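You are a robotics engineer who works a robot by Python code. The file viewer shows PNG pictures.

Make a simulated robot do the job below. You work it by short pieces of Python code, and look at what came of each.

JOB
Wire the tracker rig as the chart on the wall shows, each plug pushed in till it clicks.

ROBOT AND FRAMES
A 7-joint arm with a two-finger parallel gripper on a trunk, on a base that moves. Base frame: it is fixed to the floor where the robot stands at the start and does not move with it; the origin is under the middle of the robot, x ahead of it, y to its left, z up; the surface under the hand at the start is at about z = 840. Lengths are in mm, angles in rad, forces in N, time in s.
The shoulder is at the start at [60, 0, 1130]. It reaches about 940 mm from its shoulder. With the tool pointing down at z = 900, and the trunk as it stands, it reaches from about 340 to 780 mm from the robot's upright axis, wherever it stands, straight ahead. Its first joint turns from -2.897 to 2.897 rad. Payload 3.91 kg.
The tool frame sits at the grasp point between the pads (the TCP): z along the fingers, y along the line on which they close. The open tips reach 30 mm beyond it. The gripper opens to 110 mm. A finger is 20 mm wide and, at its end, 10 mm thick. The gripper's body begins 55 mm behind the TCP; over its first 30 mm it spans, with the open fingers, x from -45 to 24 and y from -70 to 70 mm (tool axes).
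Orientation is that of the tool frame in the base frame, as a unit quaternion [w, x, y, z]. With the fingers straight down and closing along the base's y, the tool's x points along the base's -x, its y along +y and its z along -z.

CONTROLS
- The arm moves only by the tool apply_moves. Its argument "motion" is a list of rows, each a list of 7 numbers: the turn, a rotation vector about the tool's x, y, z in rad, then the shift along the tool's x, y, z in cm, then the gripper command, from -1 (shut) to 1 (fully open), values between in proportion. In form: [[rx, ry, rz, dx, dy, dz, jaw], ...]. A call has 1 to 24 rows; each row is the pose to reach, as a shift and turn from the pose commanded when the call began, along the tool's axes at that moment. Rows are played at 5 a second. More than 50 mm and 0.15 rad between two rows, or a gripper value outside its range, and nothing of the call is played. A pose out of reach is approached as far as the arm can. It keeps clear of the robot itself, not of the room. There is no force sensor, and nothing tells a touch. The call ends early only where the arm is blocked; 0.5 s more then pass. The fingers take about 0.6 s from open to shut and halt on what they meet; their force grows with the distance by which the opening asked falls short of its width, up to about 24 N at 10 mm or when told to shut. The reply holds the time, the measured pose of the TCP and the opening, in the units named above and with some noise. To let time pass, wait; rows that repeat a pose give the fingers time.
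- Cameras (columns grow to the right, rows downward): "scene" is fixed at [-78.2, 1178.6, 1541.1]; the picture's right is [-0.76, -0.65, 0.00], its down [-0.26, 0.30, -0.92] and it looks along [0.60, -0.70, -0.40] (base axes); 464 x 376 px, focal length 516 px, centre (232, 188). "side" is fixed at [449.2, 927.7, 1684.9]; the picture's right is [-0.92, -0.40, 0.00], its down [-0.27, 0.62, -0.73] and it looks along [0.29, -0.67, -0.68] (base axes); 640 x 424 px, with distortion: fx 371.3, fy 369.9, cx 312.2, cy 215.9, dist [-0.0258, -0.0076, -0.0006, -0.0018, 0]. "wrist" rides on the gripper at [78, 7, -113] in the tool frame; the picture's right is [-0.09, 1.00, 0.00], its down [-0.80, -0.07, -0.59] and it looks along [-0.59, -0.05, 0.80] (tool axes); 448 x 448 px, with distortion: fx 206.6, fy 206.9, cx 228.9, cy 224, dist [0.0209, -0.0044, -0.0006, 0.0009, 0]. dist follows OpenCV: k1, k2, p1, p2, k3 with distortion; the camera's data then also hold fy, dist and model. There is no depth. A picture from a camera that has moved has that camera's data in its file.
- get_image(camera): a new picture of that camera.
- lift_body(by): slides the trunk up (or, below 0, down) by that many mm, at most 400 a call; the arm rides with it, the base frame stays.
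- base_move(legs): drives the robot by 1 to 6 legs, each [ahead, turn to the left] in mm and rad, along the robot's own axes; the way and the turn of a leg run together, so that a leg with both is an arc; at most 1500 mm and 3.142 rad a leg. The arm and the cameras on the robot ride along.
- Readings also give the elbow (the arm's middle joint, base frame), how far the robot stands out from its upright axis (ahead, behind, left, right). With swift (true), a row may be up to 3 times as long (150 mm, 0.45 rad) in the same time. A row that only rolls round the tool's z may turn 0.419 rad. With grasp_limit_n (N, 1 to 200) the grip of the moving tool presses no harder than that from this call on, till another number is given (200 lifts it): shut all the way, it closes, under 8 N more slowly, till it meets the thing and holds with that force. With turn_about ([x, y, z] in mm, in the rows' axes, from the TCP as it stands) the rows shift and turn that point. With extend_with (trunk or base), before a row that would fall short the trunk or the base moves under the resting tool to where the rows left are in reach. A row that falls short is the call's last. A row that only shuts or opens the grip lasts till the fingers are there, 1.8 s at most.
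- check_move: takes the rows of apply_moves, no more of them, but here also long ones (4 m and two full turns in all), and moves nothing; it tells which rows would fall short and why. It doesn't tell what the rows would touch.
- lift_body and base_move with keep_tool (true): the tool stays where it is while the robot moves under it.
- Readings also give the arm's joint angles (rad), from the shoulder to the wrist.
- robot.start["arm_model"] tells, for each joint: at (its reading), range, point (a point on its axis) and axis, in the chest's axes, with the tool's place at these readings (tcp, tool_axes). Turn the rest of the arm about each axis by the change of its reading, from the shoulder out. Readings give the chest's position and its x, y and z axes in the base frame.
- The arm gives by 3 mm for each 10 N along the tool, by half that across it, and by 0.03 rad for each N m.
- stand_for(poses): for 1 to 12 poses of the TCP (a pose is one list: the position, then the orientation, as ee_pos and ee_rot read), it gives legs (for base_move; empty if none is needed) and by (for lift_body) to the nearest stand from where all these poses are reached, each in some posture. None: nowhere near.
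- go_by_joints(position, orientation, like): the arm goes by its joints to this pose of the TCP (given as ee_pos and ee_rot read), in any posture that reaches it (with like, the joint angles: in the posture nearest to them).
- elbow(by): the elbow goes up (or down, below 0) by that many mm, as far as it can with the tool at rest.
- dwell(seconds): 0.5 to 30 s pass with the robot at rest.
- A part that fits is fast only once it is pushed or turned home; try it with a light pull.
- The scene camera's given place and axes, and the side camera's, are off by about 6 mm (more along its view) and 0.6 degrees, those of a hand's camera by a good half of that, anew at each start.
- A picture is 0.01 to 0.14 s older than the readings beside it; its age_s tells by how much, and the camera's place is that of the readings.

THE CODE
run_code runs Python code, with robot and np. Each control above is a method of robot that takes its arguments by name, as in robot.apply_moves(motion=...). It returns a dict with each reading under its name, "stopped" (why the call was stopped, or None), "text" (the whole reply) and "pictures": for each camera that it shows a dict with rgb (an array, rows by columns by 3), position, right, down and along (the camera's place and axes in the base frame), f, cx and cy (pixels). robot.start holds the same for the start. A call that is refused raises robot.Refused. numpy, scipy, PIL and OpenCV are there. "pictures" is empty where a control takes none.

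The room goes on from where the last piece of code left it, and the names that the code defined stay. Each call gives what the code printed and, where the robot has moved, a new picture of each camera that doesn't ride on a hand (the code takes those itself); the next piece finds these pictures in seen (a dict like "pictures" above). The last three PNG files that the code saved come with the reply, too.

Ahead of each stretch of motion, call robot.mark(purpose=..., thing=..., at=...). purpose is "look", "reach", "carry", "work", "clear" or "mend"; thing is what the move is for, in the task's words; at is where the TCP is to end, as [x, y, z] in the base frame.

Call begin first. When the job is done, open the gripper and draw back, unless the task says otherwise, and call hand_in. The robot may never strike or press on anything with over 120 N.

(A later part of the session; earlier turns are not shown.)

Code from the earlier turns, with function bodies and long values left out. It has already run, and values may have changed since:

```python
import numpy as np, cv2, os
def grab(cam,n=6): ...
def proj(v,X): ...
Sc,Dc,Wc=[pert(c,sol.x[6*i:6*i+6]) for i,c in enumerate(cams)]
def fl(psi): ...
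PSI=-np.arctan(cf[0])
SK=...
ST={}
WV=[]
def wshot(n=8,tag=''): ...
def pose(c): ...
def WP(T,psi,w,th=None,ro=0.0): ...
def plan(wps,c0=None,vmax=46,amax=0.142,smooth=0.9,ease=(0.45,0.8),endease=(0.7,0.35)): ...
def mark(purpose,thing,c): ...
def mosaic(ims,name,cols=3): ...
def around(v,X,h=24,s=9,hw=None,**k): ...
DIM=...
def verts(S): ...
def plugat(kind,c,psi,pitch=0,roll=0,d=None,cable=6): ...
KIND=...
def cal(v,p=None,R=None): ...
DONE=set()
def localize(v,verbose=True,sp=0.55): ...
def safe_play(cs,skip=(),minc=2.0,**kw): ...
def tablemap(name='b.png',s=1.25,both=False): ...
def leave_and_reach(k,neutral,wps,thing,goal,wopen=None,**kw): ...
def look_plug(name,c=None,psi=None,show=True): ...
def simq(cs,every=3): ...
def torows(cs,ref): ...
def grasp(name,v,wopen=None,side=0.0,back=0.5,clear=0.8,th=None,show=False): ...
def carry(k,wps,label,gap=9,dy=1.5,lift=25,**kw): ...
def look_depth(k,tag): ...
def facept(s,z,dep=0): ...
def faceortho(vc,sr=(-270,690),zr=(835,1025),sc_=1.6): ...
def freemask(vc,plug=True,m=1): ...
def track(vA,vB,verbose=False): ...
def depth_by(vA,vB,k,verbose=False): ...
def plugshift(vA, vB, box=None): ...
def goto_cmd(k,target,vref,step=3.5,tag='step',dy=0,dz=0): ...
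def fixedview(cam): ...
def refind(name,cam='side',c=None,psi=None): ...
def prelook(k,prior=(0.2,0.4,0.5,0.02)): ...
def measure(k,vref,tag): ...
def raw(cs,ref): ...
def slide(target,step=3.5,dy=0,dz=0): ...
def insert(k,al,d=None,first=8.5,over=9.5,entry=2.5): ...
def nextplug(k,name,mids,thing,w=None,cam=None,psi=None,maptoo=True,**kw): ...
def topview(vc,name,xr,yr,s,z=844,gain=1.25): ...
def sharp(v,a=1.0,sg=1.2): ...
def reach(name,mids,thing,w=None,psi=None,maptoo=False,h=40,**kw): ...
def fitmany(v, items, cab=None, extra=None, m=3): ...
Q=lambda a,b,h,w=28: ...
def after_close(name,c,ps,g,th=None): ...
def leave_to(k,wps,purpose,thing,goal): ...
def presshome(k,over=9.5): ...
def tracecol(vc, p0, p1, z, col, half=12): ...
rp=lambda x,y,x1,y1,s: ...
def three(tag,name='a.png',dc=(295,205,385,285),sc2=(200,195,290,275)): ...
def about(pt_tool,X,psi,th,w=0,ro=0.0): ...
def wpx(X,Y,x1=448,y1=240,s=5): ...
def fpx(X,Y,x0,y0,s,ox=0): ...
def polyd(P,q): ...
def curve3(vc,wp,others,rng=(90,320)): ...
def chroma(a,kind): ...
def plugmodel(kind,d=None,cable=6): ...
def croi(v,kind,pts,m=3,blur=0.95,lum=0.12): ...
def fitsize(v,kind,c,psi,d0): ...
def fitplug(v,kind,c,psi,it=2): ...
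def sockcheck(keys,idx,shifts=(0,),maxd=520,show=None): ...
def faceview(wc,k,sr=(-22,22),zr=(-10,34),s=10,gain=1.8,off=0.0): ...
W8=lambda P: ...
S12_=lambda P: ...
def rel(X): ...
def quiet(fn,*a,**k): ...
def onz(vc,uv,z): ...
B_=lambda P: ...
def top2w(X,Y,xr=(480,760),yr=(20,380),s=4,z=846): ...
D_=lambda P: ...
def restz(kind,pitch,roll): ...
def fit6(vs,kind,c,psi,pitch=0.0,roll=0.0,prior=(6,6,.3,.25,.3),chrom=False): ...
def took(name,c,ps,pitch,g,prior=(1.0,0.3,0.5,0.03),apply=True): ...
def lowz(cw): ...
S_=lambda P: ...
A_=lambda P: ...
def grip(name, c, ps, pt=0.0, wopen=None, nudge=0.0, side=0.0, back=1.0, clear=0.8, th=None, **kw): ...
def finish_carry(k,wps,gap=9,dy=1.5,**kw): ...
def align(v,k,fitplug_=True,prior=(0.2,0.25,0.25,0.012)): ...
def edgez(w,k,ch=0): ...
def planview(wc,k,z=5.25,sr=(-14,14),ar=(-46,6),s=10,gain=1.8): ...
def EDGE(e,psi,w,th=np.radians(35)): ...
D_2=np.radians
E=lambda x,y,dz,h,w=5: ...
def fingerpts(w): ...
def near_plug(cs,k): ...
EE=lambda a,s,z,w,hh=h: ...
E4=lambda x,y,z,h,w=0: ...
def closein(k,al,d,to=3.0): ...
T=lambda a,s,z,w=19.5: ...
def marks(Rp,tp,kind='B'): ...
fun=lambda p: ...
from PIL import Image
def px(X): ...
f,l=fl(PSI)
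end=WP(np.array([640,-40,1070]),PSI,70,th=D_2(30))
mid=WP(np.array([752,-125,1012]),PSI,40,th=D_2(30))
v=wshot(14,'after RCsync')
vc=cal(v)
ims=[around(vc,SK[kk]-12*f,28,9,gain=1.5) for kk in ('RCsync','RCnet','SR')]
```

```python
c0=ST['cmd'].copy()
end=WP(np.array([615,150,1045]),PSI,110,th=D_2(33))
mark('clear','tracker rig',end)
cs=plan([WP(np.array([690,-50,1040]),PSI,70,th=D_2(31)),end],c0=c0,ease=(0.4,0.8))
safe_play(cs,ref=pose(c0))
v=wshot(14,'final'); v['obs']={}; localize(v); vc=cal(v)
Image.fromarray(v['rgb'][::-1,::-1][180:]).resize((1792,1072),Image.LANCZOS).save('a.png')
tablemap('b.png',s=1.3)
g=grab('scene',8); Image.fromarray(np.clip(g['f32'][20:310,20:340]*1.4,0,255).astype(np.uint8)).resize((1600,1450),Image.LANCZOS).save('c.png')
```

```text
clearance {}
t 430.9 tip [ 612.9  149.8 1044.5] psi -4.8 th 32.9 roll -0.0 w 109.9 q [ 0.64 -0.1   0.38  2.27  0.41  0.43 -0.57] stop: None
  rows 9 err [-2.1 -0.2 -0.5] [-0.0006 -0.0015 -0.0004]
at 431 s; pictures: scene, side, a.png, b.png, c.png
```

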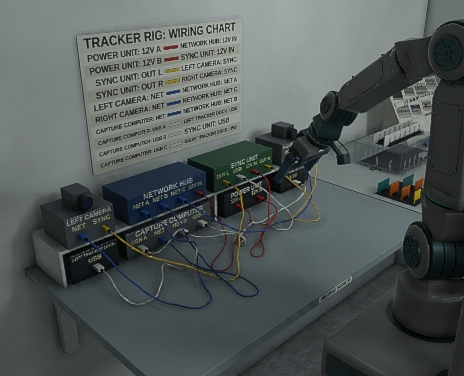

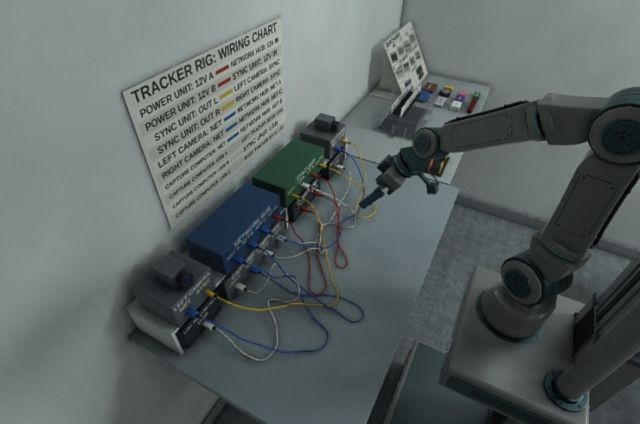

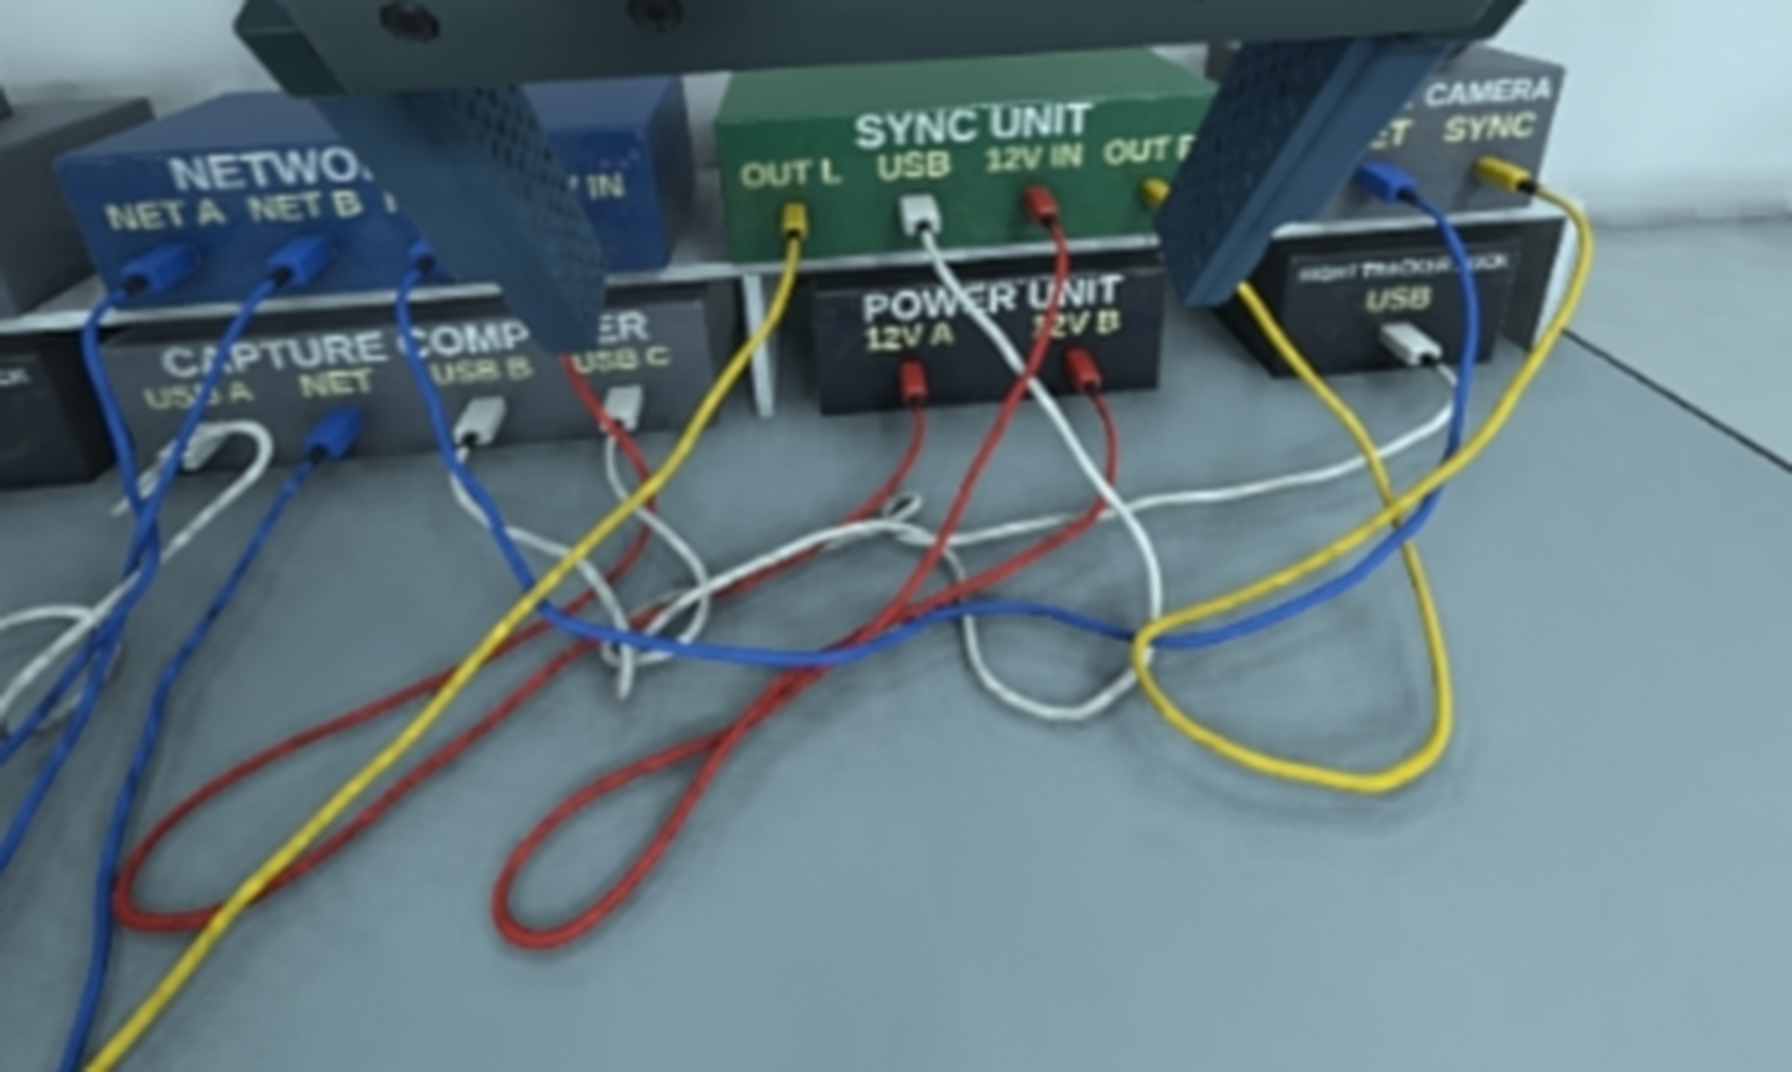

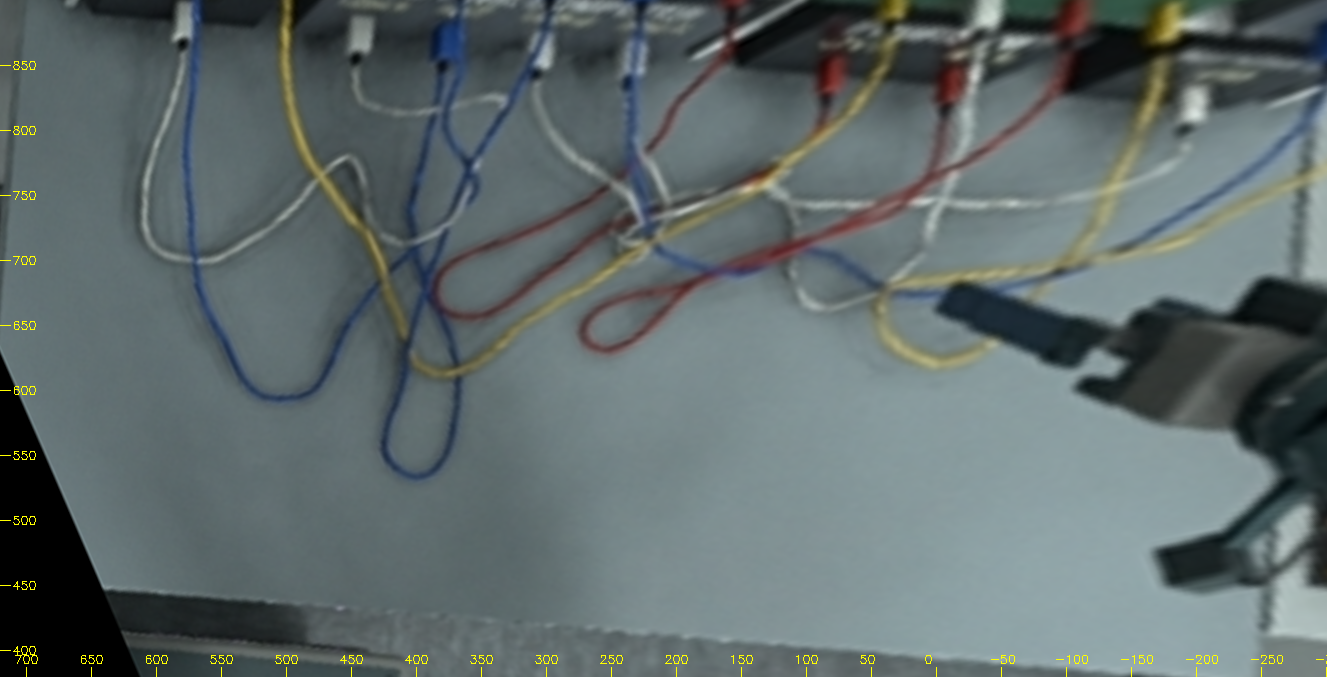

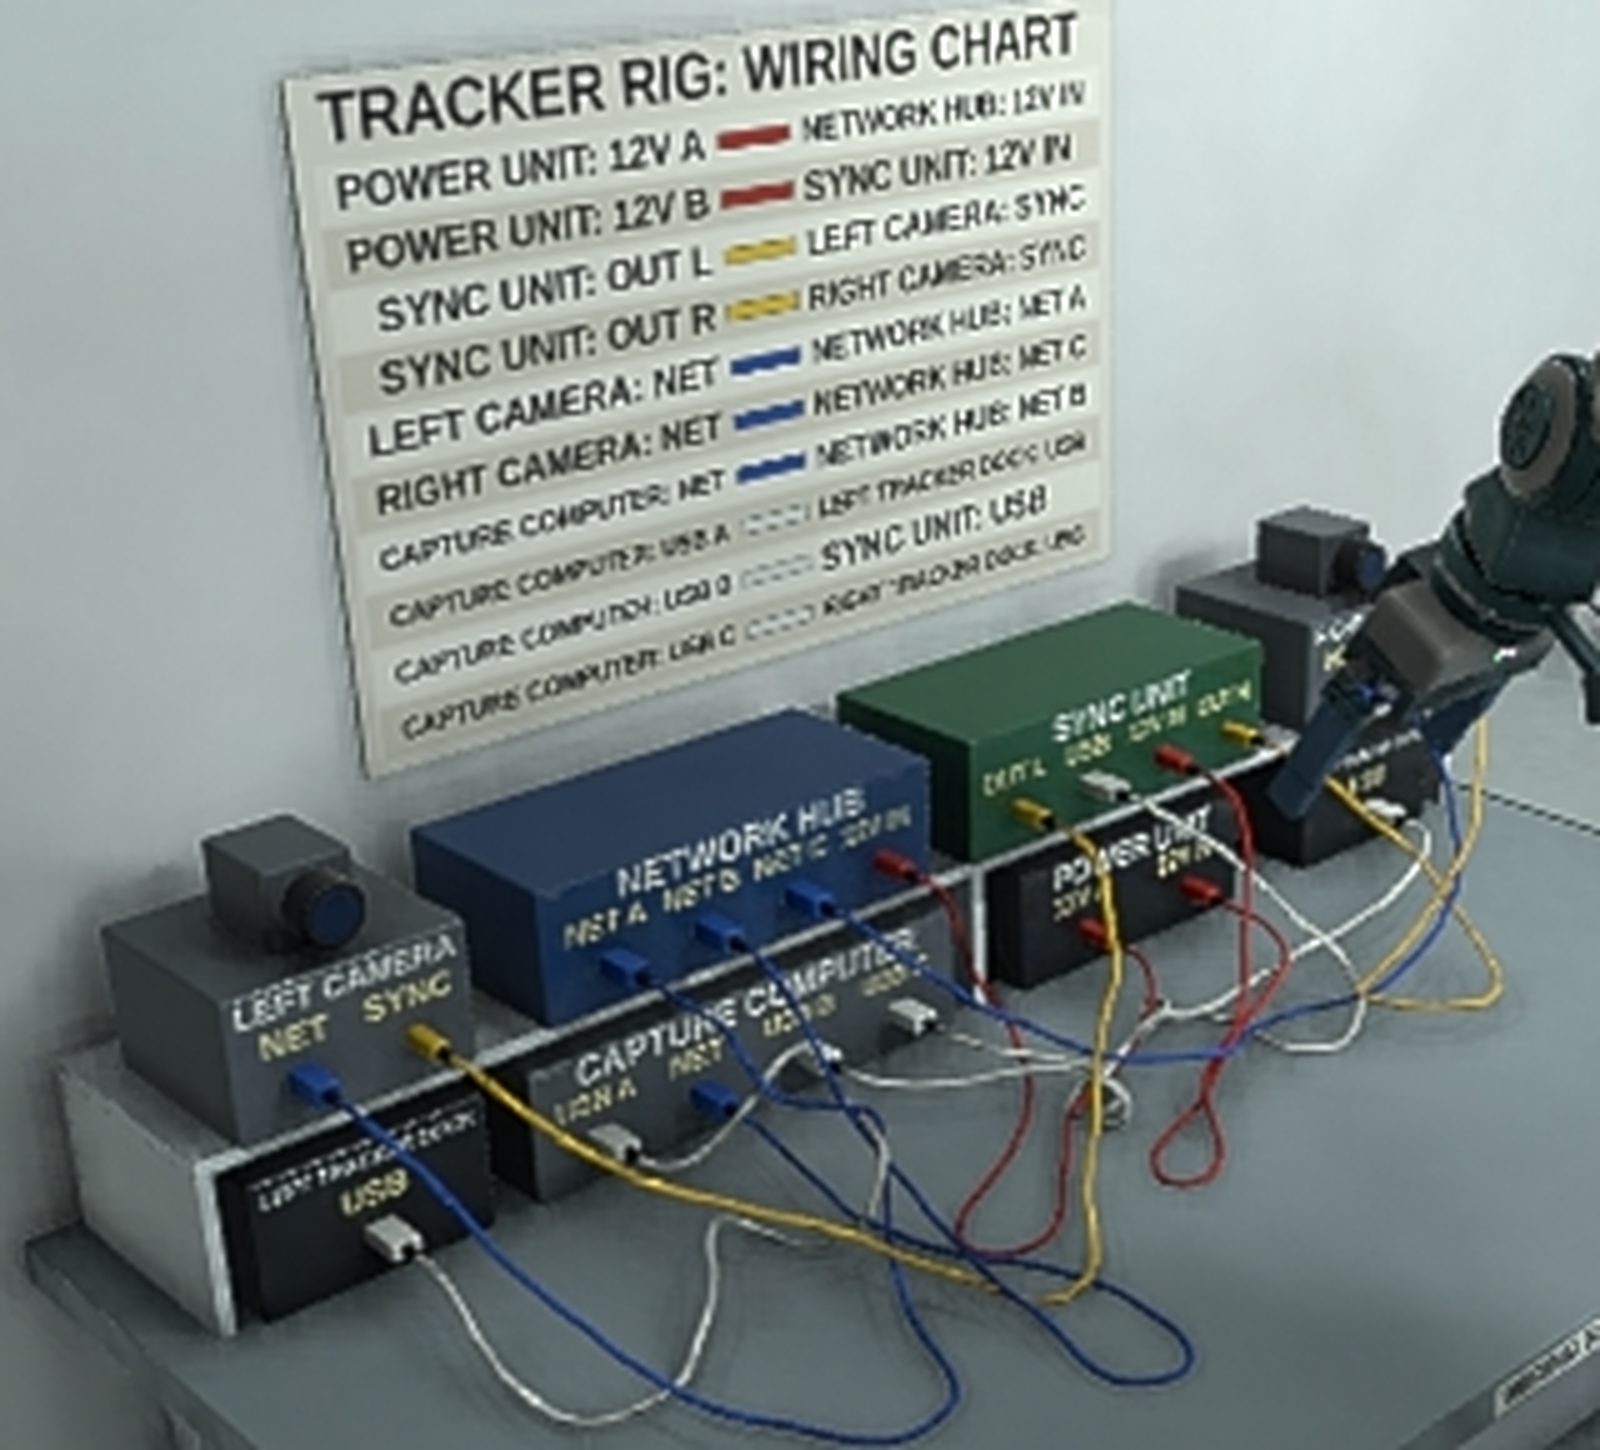

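```python
print([(i,w['tag']) for i,w in enumerate(WV)])
print(DONE,len(DONE))
```

```text
[(0, 'start'), (1, 'stand'), (2, 'stand low'), (3, 'way1'), (4, 'hover B1a'), (5, 'grasp B1a'), (6, 'pre CN'), (7, 'in4 CN'), (8, 'in10 CN'), (9, 'in18 CN'), (10, 'in21 CN'), (11, 'pull CN'), (12, 'hover W1b'), (13, 'grasp W1b'), (14, 'pre LD'), (15, 'in LD'), (16, 'in LD'), (17, 'home LD'), (18, 'pull LD'), (19, 'pull2 LD'), (20, 'step LD'), (21, 'step LD'), (22, 'step LD'), (23, 'step LD'), (24, 'step LD'), (25, 'step LD'), (26, 'step LD'), (27, 'step LD'), (28, 'home LD'), (29, 'step LD'), (30, 'hover W1a'), (31, 'grasp W1a'), (32, 'pre CA'), (33, 'in CA'), (34, 'home CA'), (35, 'pull CA'), (36, 'hover B3b'), (37, 'grasp B3b'), (38, 'pre LCnet'), (39, 'in LCnet'), (40, 'home LCnet'), (41, 'pull LCnet'), (42, 'heap1'), (43, 'hover W3a'), (44, 'around W3a'), (45, 'grasp W3a'), (46, 'pre CB'), (47, 'in CB'), (48, 'home CB'), (49, 'pull CB'), (50, 'heap2'), (51, 'hover B3 tail'), (52, 'pull B3 tail'), (53, 'pull B3 tail'), (54, 'heap3'), (55, 'hover B3 cord'), (56, 'lift B3a'), (57, 'lift B3a'), (58, 'lift B3a'), (59, 'lift B3a'), (60, 'B3a free'), (61, 'B3a held'), (62, 'r0'), (63, 'r0'), (64, 'r1'), (65, 'r2'), (66, 'r3'), (67, 'r4'), (68, 'r5'), (69, 'r6'), (70, 'r7'), (71, 'r8'), (72, 'laid'), (73, 'laid2'), (74, 'laid3'), (75, 'laid4'), (76, 'hover R1b'), (77, 'grasp R1b'), (78, 'pre PA'), (79, 'pre PA'), (80, 'in PA'), (81, 'home PA'), (82, 'pull PA'), (83, 'held PA'), (84, 'hover W2a'), (85, 'hover s4'), (86, 'pinch s4'), (87, 'draw s4'), (88, 'heap4'), (89, 'pinch3'), (90, 'swing3'), (91, 'swing3'), (92, 'hover W2b'), (93, 'grasp W2b'), (94, 'pre CC'), (95, 'in CC'), (96, 'home CC'), (97, 'pull CC'), (98, 'at CC'), (99, 'hover W2a'), (100, 'hover W3 strand'), (101, 'pinch W3'),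 (102, 'W3 across'), (103, 'hover W2a'), (104, 'grasp W2a'), (105, 'to RD'), (106, 'pre RD'), (107, 'pre RD'), (108, 'in RD'), (109, 'home RD'), (110, 'pull RD'), (111, 'hover B3a'), (112, 'grasp B3a'), (113, 'pre HA'), (114, 'in HA'), (115, 'home HA'), (116, 'pull HA'), (117, 'hover R2a'), (118, 'grasp R2a'), (119, 'near R2a'), (120, 'near R2a'), (121, 'grasp R2a'), (122, 'pre PB'), (123, 'in PB'), (124, 'home PB'), (125, 'pull PB'), (126, 'hover W3b'), (127, 'grasp W3b'), (128, 'pre SU'), (129, 'pre SU'), (130, 'in SU'), (131, 'home SU'), (132, 'pull SU'), (133, 'hover R2b'), (134, 'grasp R2b'), (135, 'pre S12'), (136, 'in S12'), (137, 'home S12'), (138, 'pull S12'), (139, 'hover R1a'), (140, 'touch R1a'), (141, 'drag R1a'), (142, 'over R1a'), (143, 'astride R1a'), (144, 'pinch R1a'), (145, 'turned R1a'), (146, 'hover R1a'), (147, 'laid R1a'), (148, 'hover R1a'), (149, 'astride R1a'), (150, 'grasp R1a'), (151, 'pre H12'), (152, 'in H12'), (153, 'home H12'), (154, 'pull H12'), (155, 'hover B2b'), (156, 'grasp B2b'), (157, 'pre HC'), (158, 'in HC'), (159, 'home HC'), (160, 'pull HC'), (161, 'hover Y1a'), (162, 'grasp Y1a'), (163, 'pre SR'), (164, 'in SR'), (165, 'home SR'), (166, 'pull SR'), (167, 'hover B2a'), (168, 'grasp B2a'), (169, 'pre RCnet'), (170, 'in RCnet'), (171, 'home RCnet'), (172, 'pull RCnet'), (173, 'hover Y2a'), (174, 'grasp Y2a'), (175, 'pre LCsync'), (176, 'pre LCsync'), (177, 'in LCsync'), (178, 'home LCsync'), (179, 'pull LCsync'), (180, 'hover B1b'), (181, 'astride B1b'), (182, 'grasp B1b'), (183, 'pre HB'), (184, 'in HB'), (185, 'home HB'), (186, 'pull HB'), (187, 'hover Y2b'), (188, 'grasp Y2b'), (189, 'pre SL'), (190, 'in SL'), (191, 'home SL'), (192, 'pull SL'), (193, 'hover Y1 cord'), (194, 'drawn Y1'), (195, 'state'), (196, 'released'), (197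, 'hover Y1b'), (198, 'grasp Y1b'), (199, 'pre RCsync'), (200, 'pre RCsync'), (201, 'in RCsync'), (202, 'home RCsync'), (203, 'pull RCsync'), (204, 'after RCsync'), (205, 'final')]
{'CC', 'LCnet', 'S12', 'CA', 'HC', 'HB', 'RD', 'PB', 'CB', 'SR', 'H12', 'LD', 'SU', 'RCsync', 'HA', 'CN', 'LCsync', 'SL', 'PA', 'RCnet'} 20
at 431 s; pictures: none, as the robot has not moved
```

```python
ims=[]
for i in (42,50,88,98,102,111,126,155):
    w=WV[i]; 
    a=topview(cal(w),None,(560,860),(20,420),1.2,z=846)
    a=np.ascontiguousarray(a); cv2.putText(a,f"{i} {w['tag']}",(120,14),0,0.5,(0,255,255),1); ims.append(a)
mosaic(ims,'a.png',4)
Image.fromarray(topview(cal(WV[-1]),None,(640,830),(20,340),5.5,z=848)).save('b.png')
```

```text
at 431 s; pictures: a.png, b.png
```

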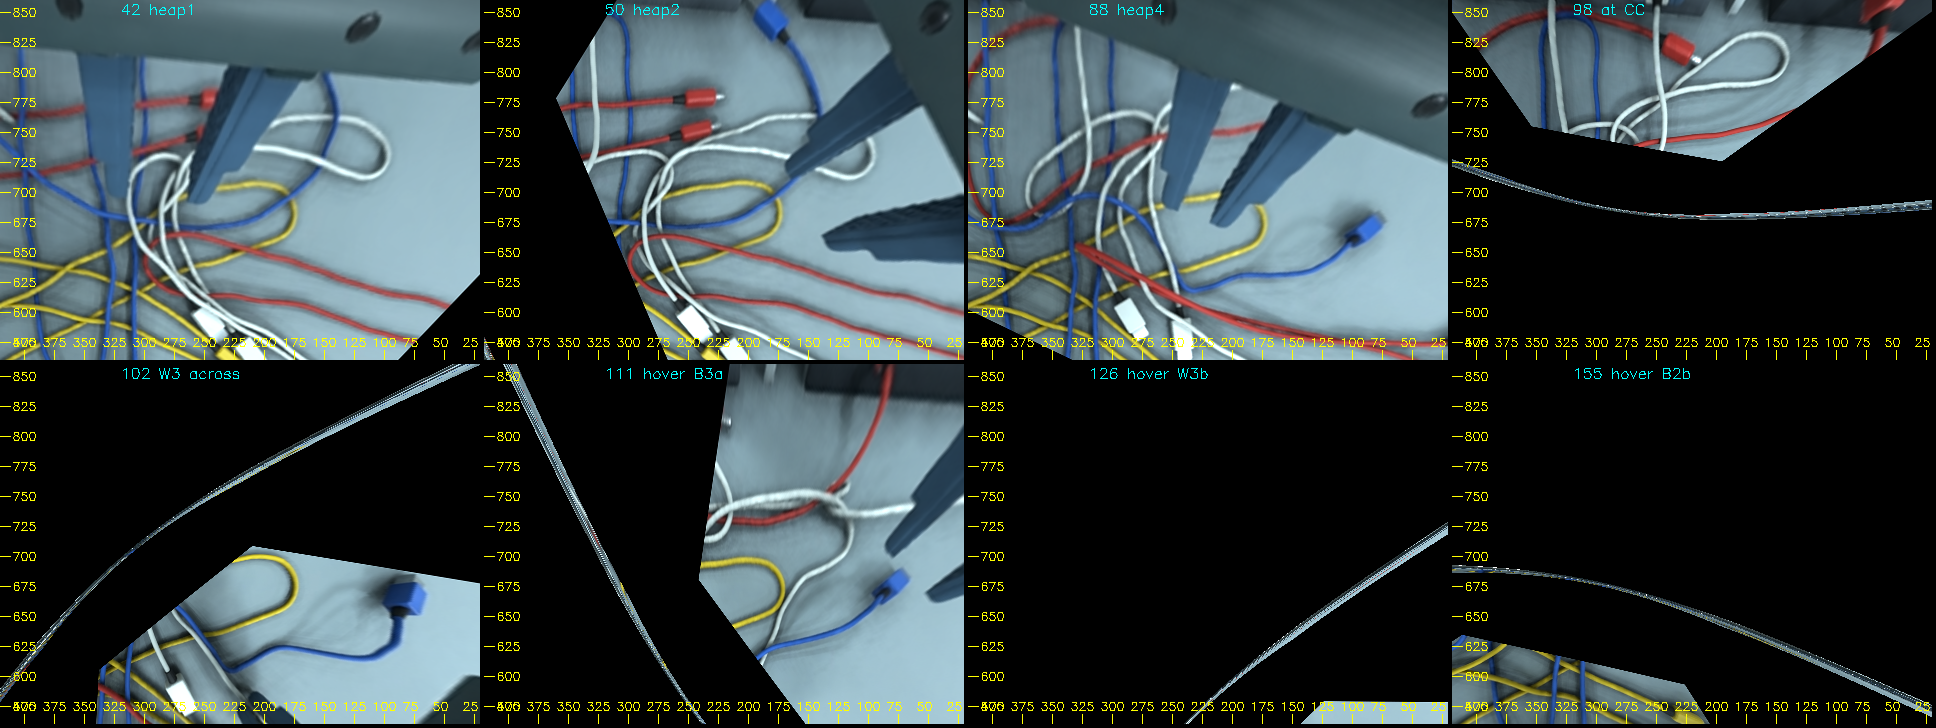

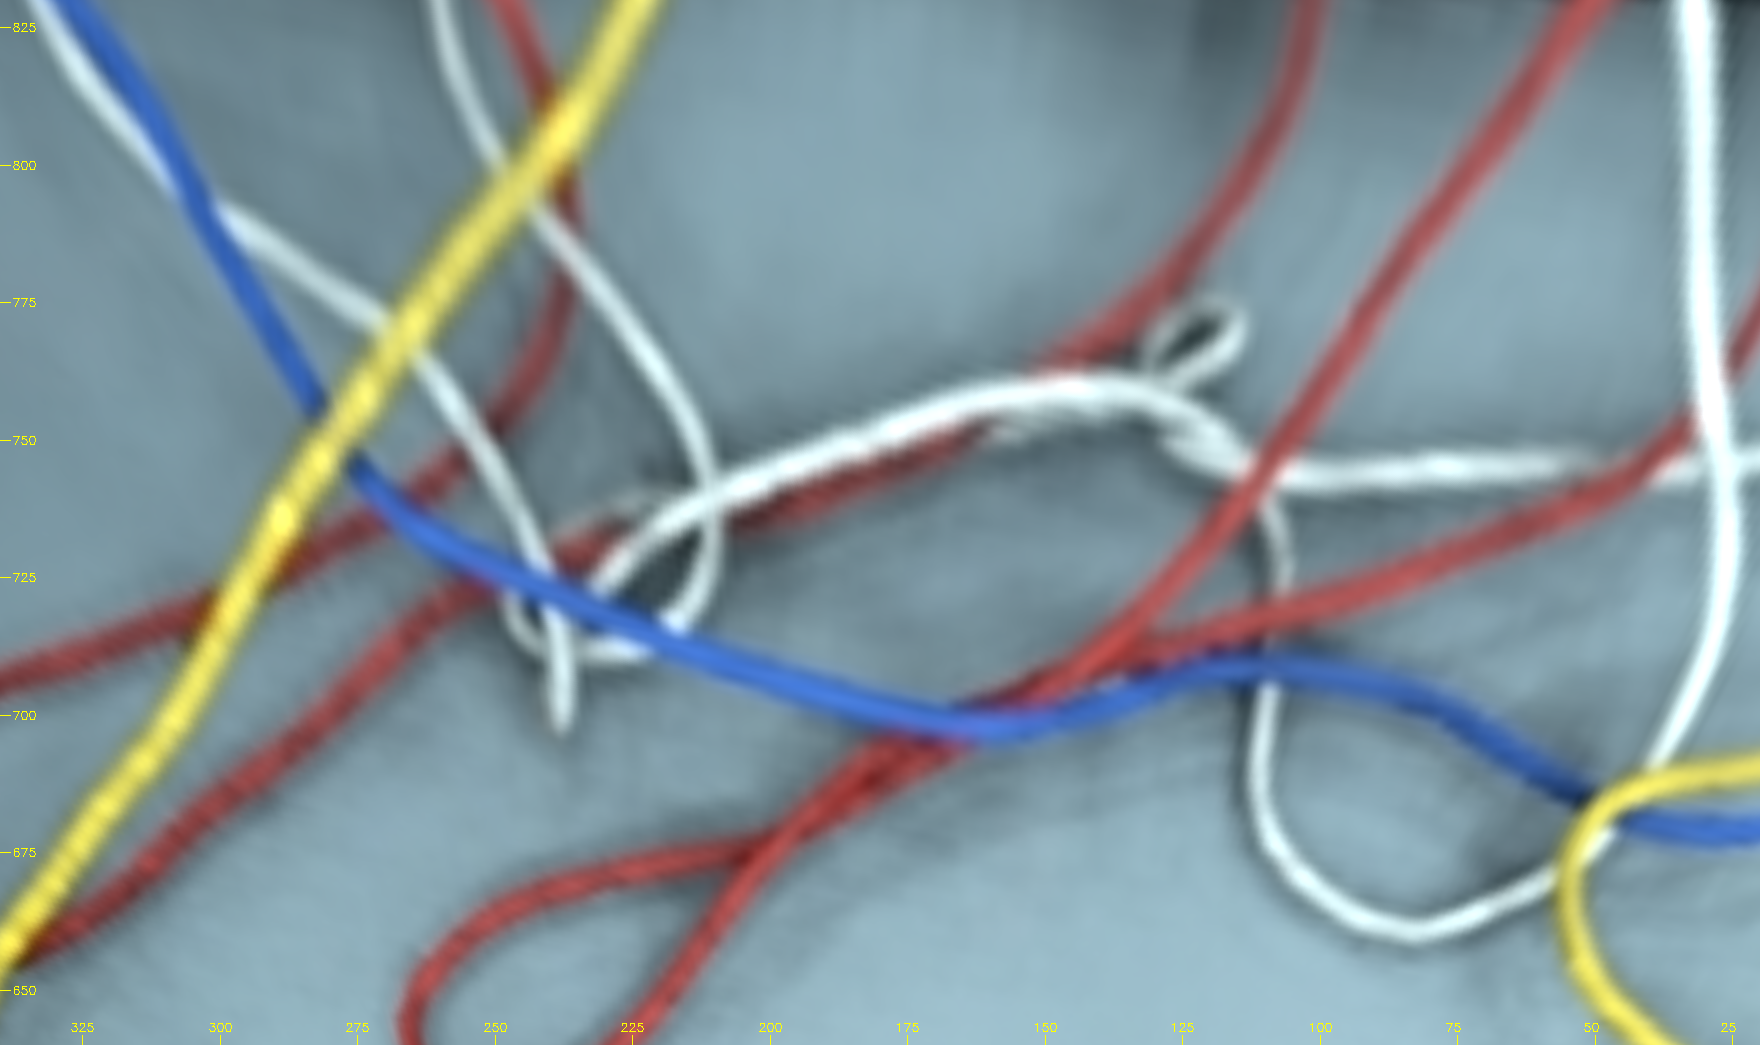

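```python
P=np.array([745,170,850.]); out=[]
for i in range(104,len(WV)):
    w=WV[i]
    try: wc=cal(w)
    except Exception as e: continue
    u=proj(wc,np.array([[750,120,850.],[720,235,850.]]))
    d=np.linalg.norm(np.array(wc['position'])-P); ah=(P-np.array(wc['position']))@np.array(wc['along'])
    if ah>0 and (u[:,0]>0).all() and (u[:,0]<448).all() and (u[:,1]>0).all() and (u[:,1]<240).all(): out.append((round(d),i,w['tag']))
print(sorted(out))
ims=[]
for i in [111]+[o[1] for o in sorted(out)[:5]]:
    a=np.ascontiguousarray(topview(cal(WV[i]),None,(670,810),(60,280),4,z=848,gain=1.0)); cv2.putText(a,f"{i} {WV[i]['tag']}",(120,14),0,0.5,(0,255,255),1); ims.append(a)
mosaic(ims,'a.png',2)
```

```text
[(121, 145, 'turned R1a'), (124, 147, 'laid R1a'), (128, 141, 'drag R1a'), (135, 142, 'over R1a'), (159, 140, 'touch R1a'), (166, 143, 'astride R1a'), (167, 144, 'pinch R1a'), (168, 149, 'astride R1a'), (168, 150, 'grasp R1a'), (181, 139, 'hover R1a'), (183, 146, 'hover R1a'), (195, 148, 'hover R1a'), (387, 205, 'final')]
at 431 s; pictures: a.png
```

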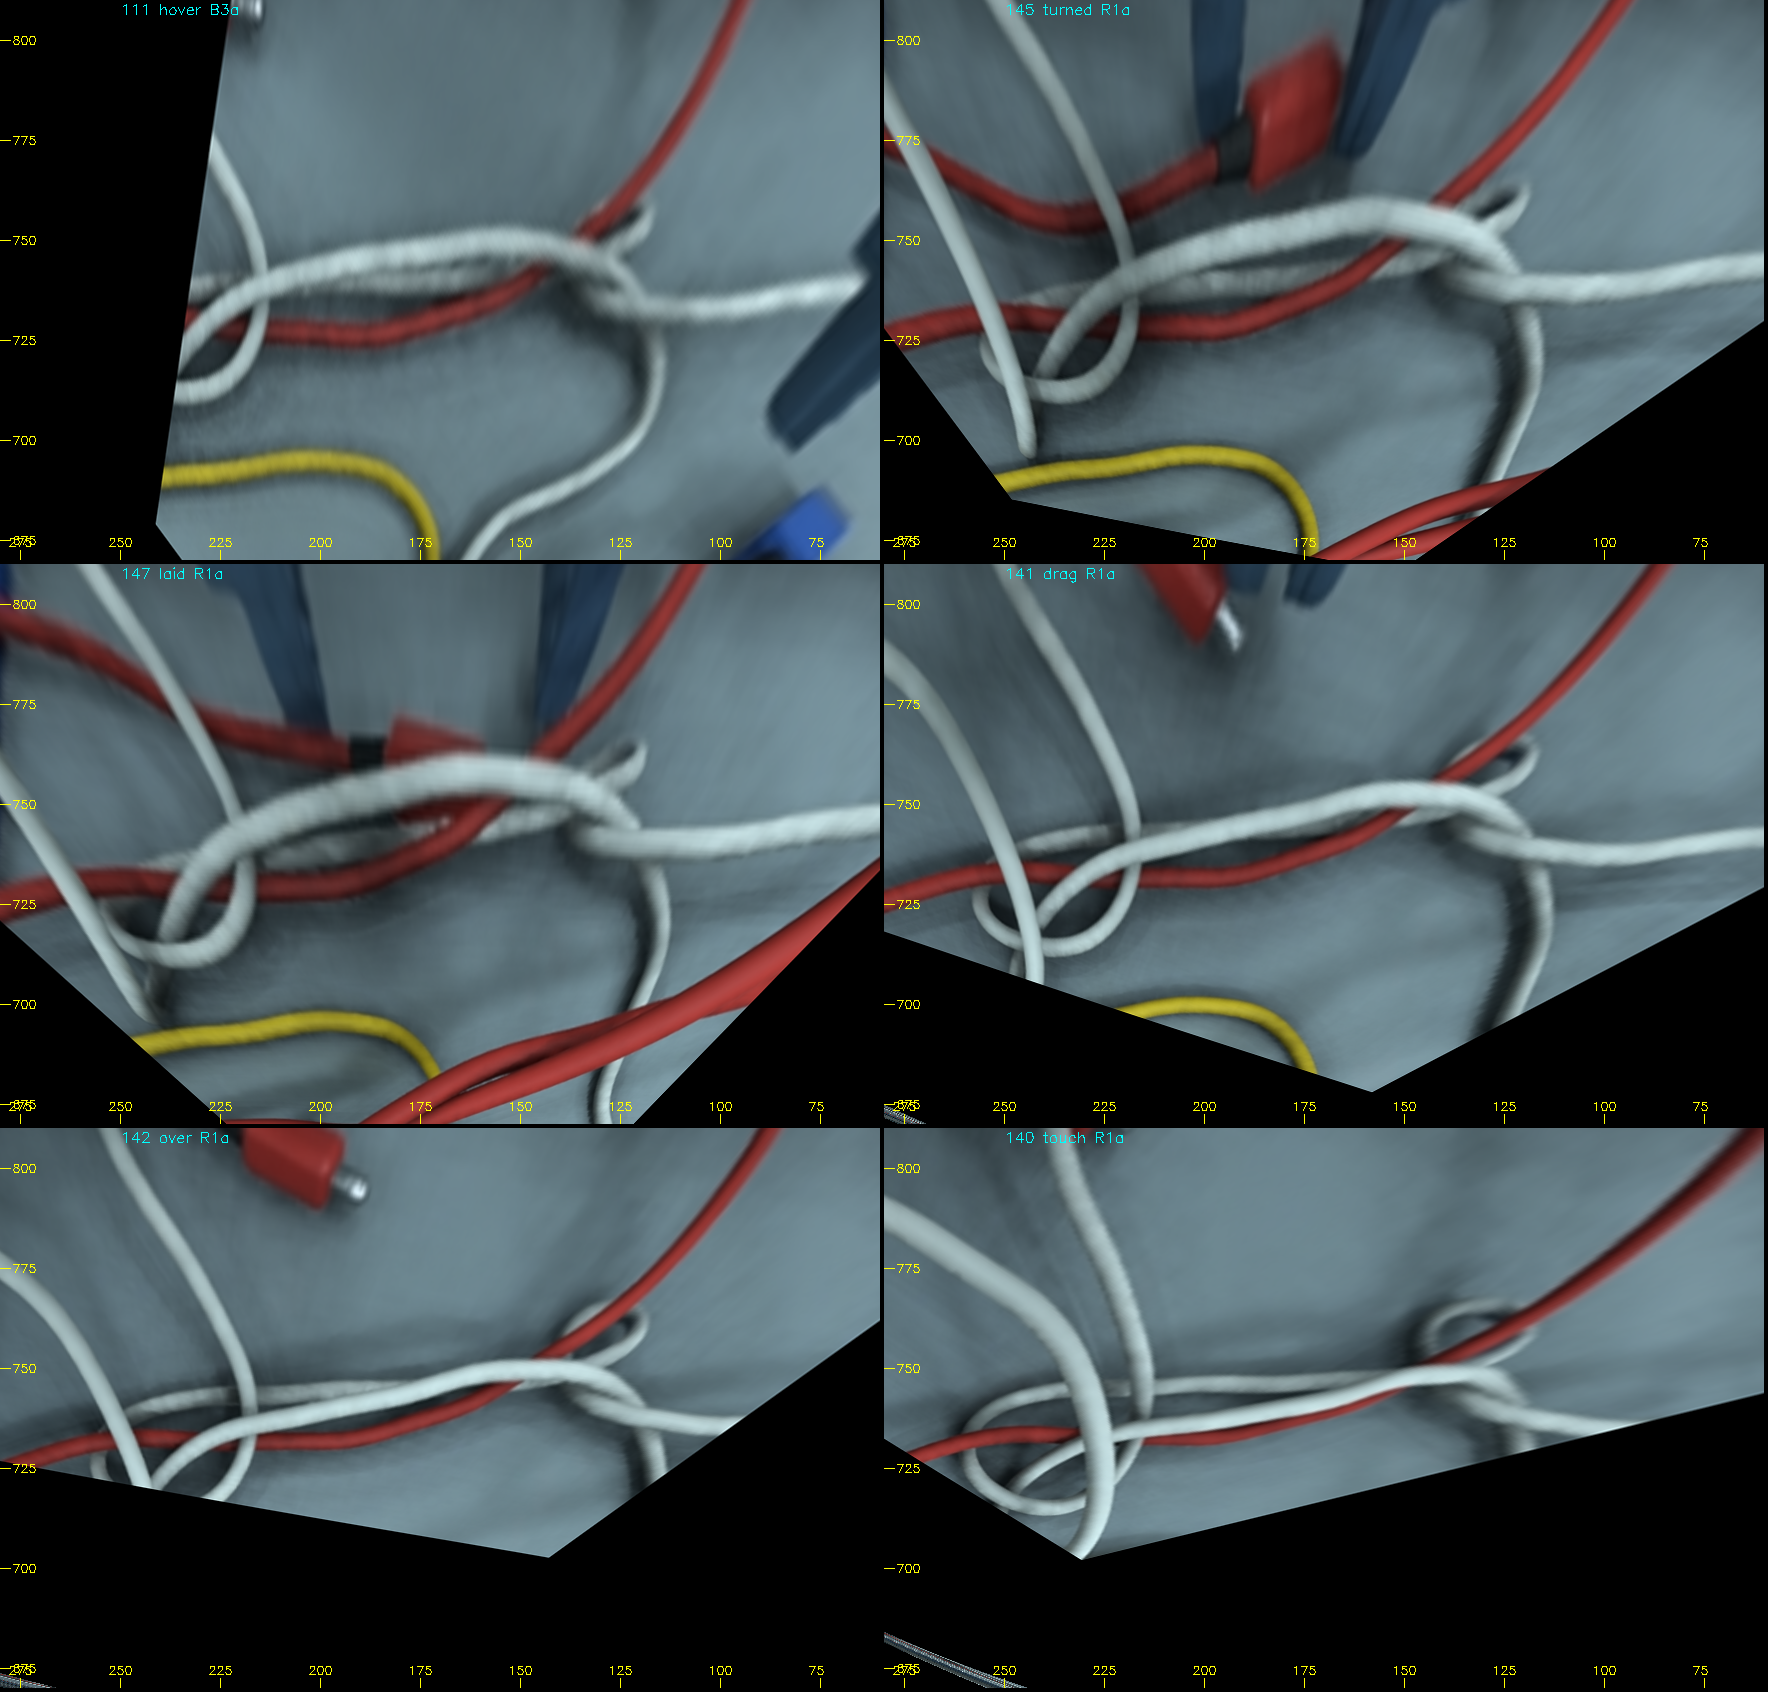

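```python
order=['LD','LCnet','LCsync','CA','CN','CB','CC','HA','HB','HC','H12','SL','SU','S12','SR','PA','PB','RCnet','RCsync','RD']
def seated(kk):
    kd=KIND[kk]; return plugat(kd,SK[kk]-f*DIM[kd]['L']/2,PSI,0,0,cable=5)
g=grab('side',24); sv=dict(Dc); sv['f32']=g['f32']; sv['rgb']=g['rgb']
g=grab('scene',24); cv_=dict(Sc); cv_['f32']=g['f32']; cv_['rgb']=g['rgb']
def tile(vv,kk,hw,z,gain):
    u=proj(vv,(SK[kk]-15*f)[None])[0]; M=np.array([[z,0,(hw-u[0])*z],[0,z,(hw-u[1])*z]])
    a=cv2.warpAffine(np.clip(vv['f32']*gain,0,255).astype(np.uint8),M,(int(2*hw*z),)*2,flags=cv2.INTER_CUBIC)
    pts=proj(vv,verts(seated(kk)[:1])); h=cv2.convexHull(((pts-u+hw)*z).astype(np.int32))
    cv2.polylines(a,[h],True,(0,255,0),1); cv2.putText(a,kk,(3,14),0,0.5,(255,255,0),1); return a
mosaic([tile(sv,kk,13,10,1.6) for kk in order],'a.png',7)
wc=cal(WV[-1])
mosaic([tile(wc,kk,16,8,1.2) for kk in order[3:]],'b.png',6)
```

```text
at 431 s; pictures: a.png, b.png
```

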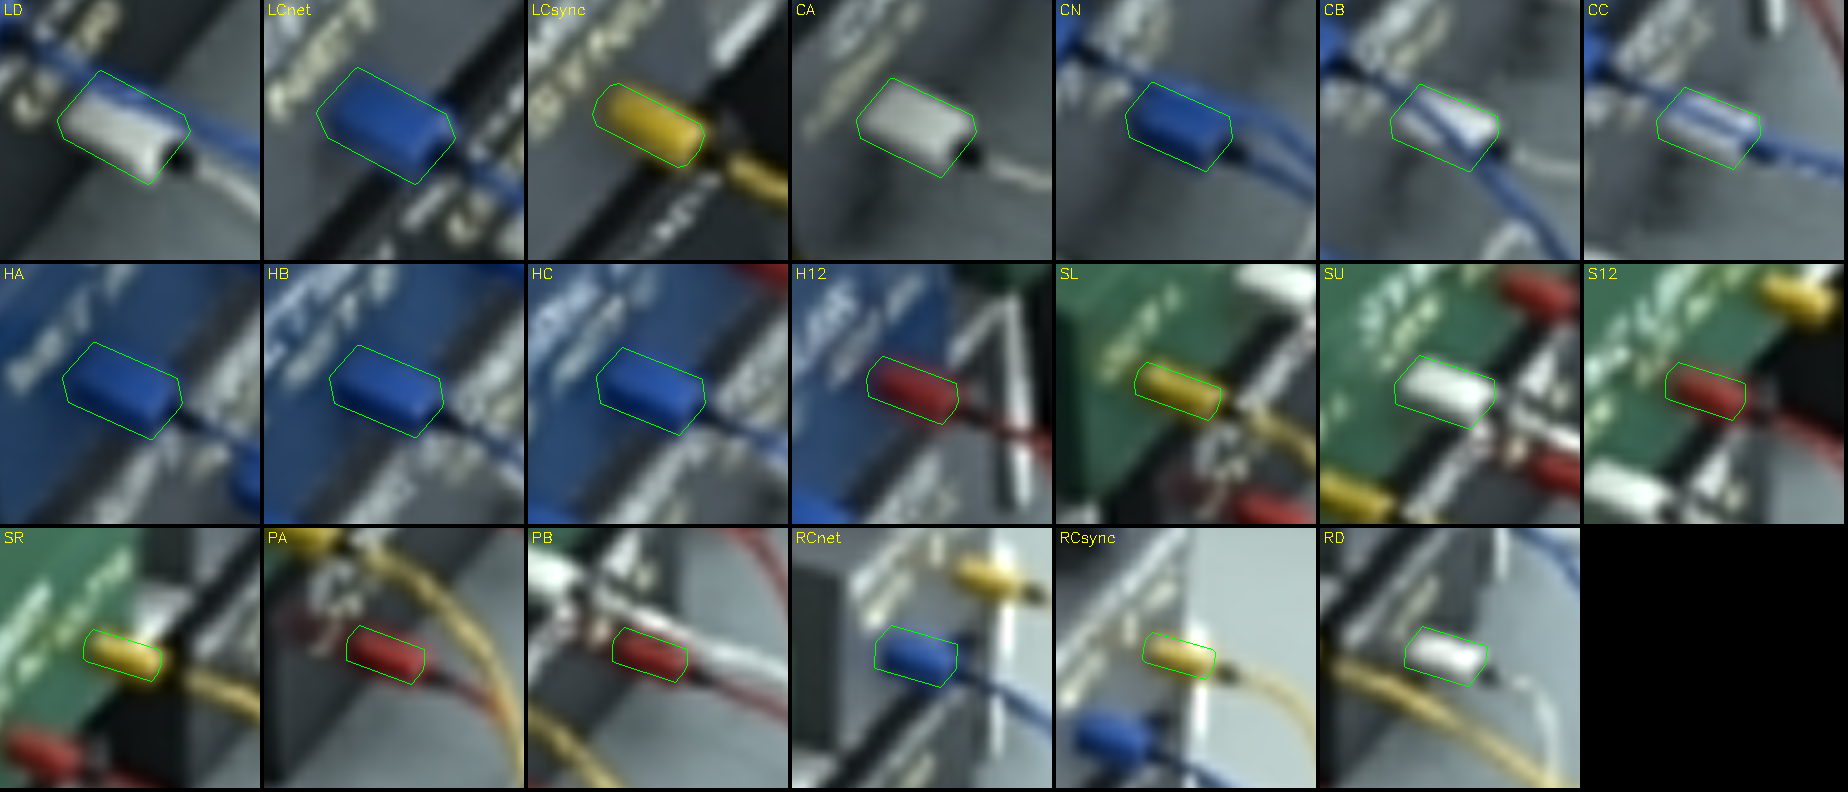

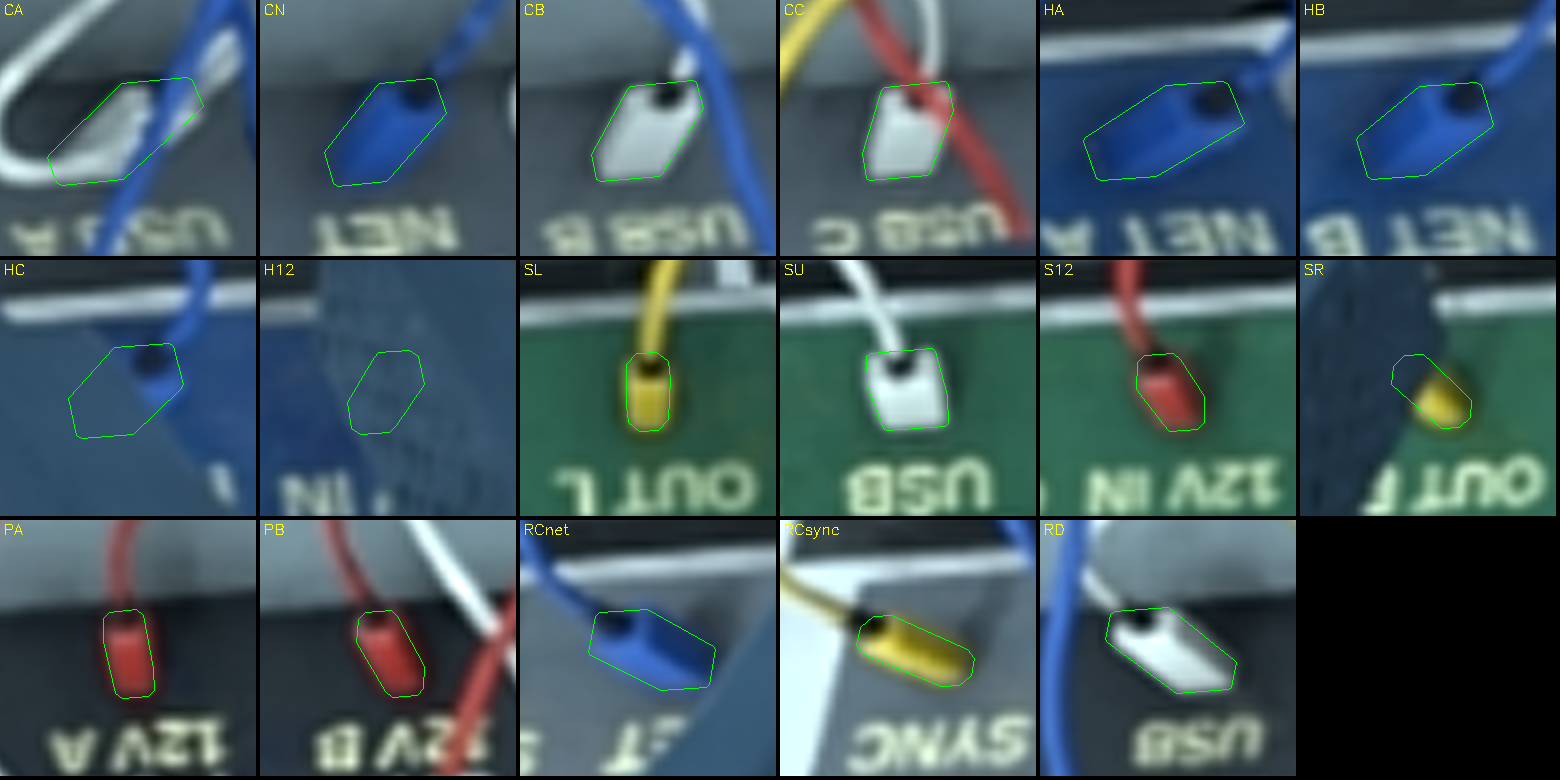

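Request:
hand_in()

```text
Handed in.
```

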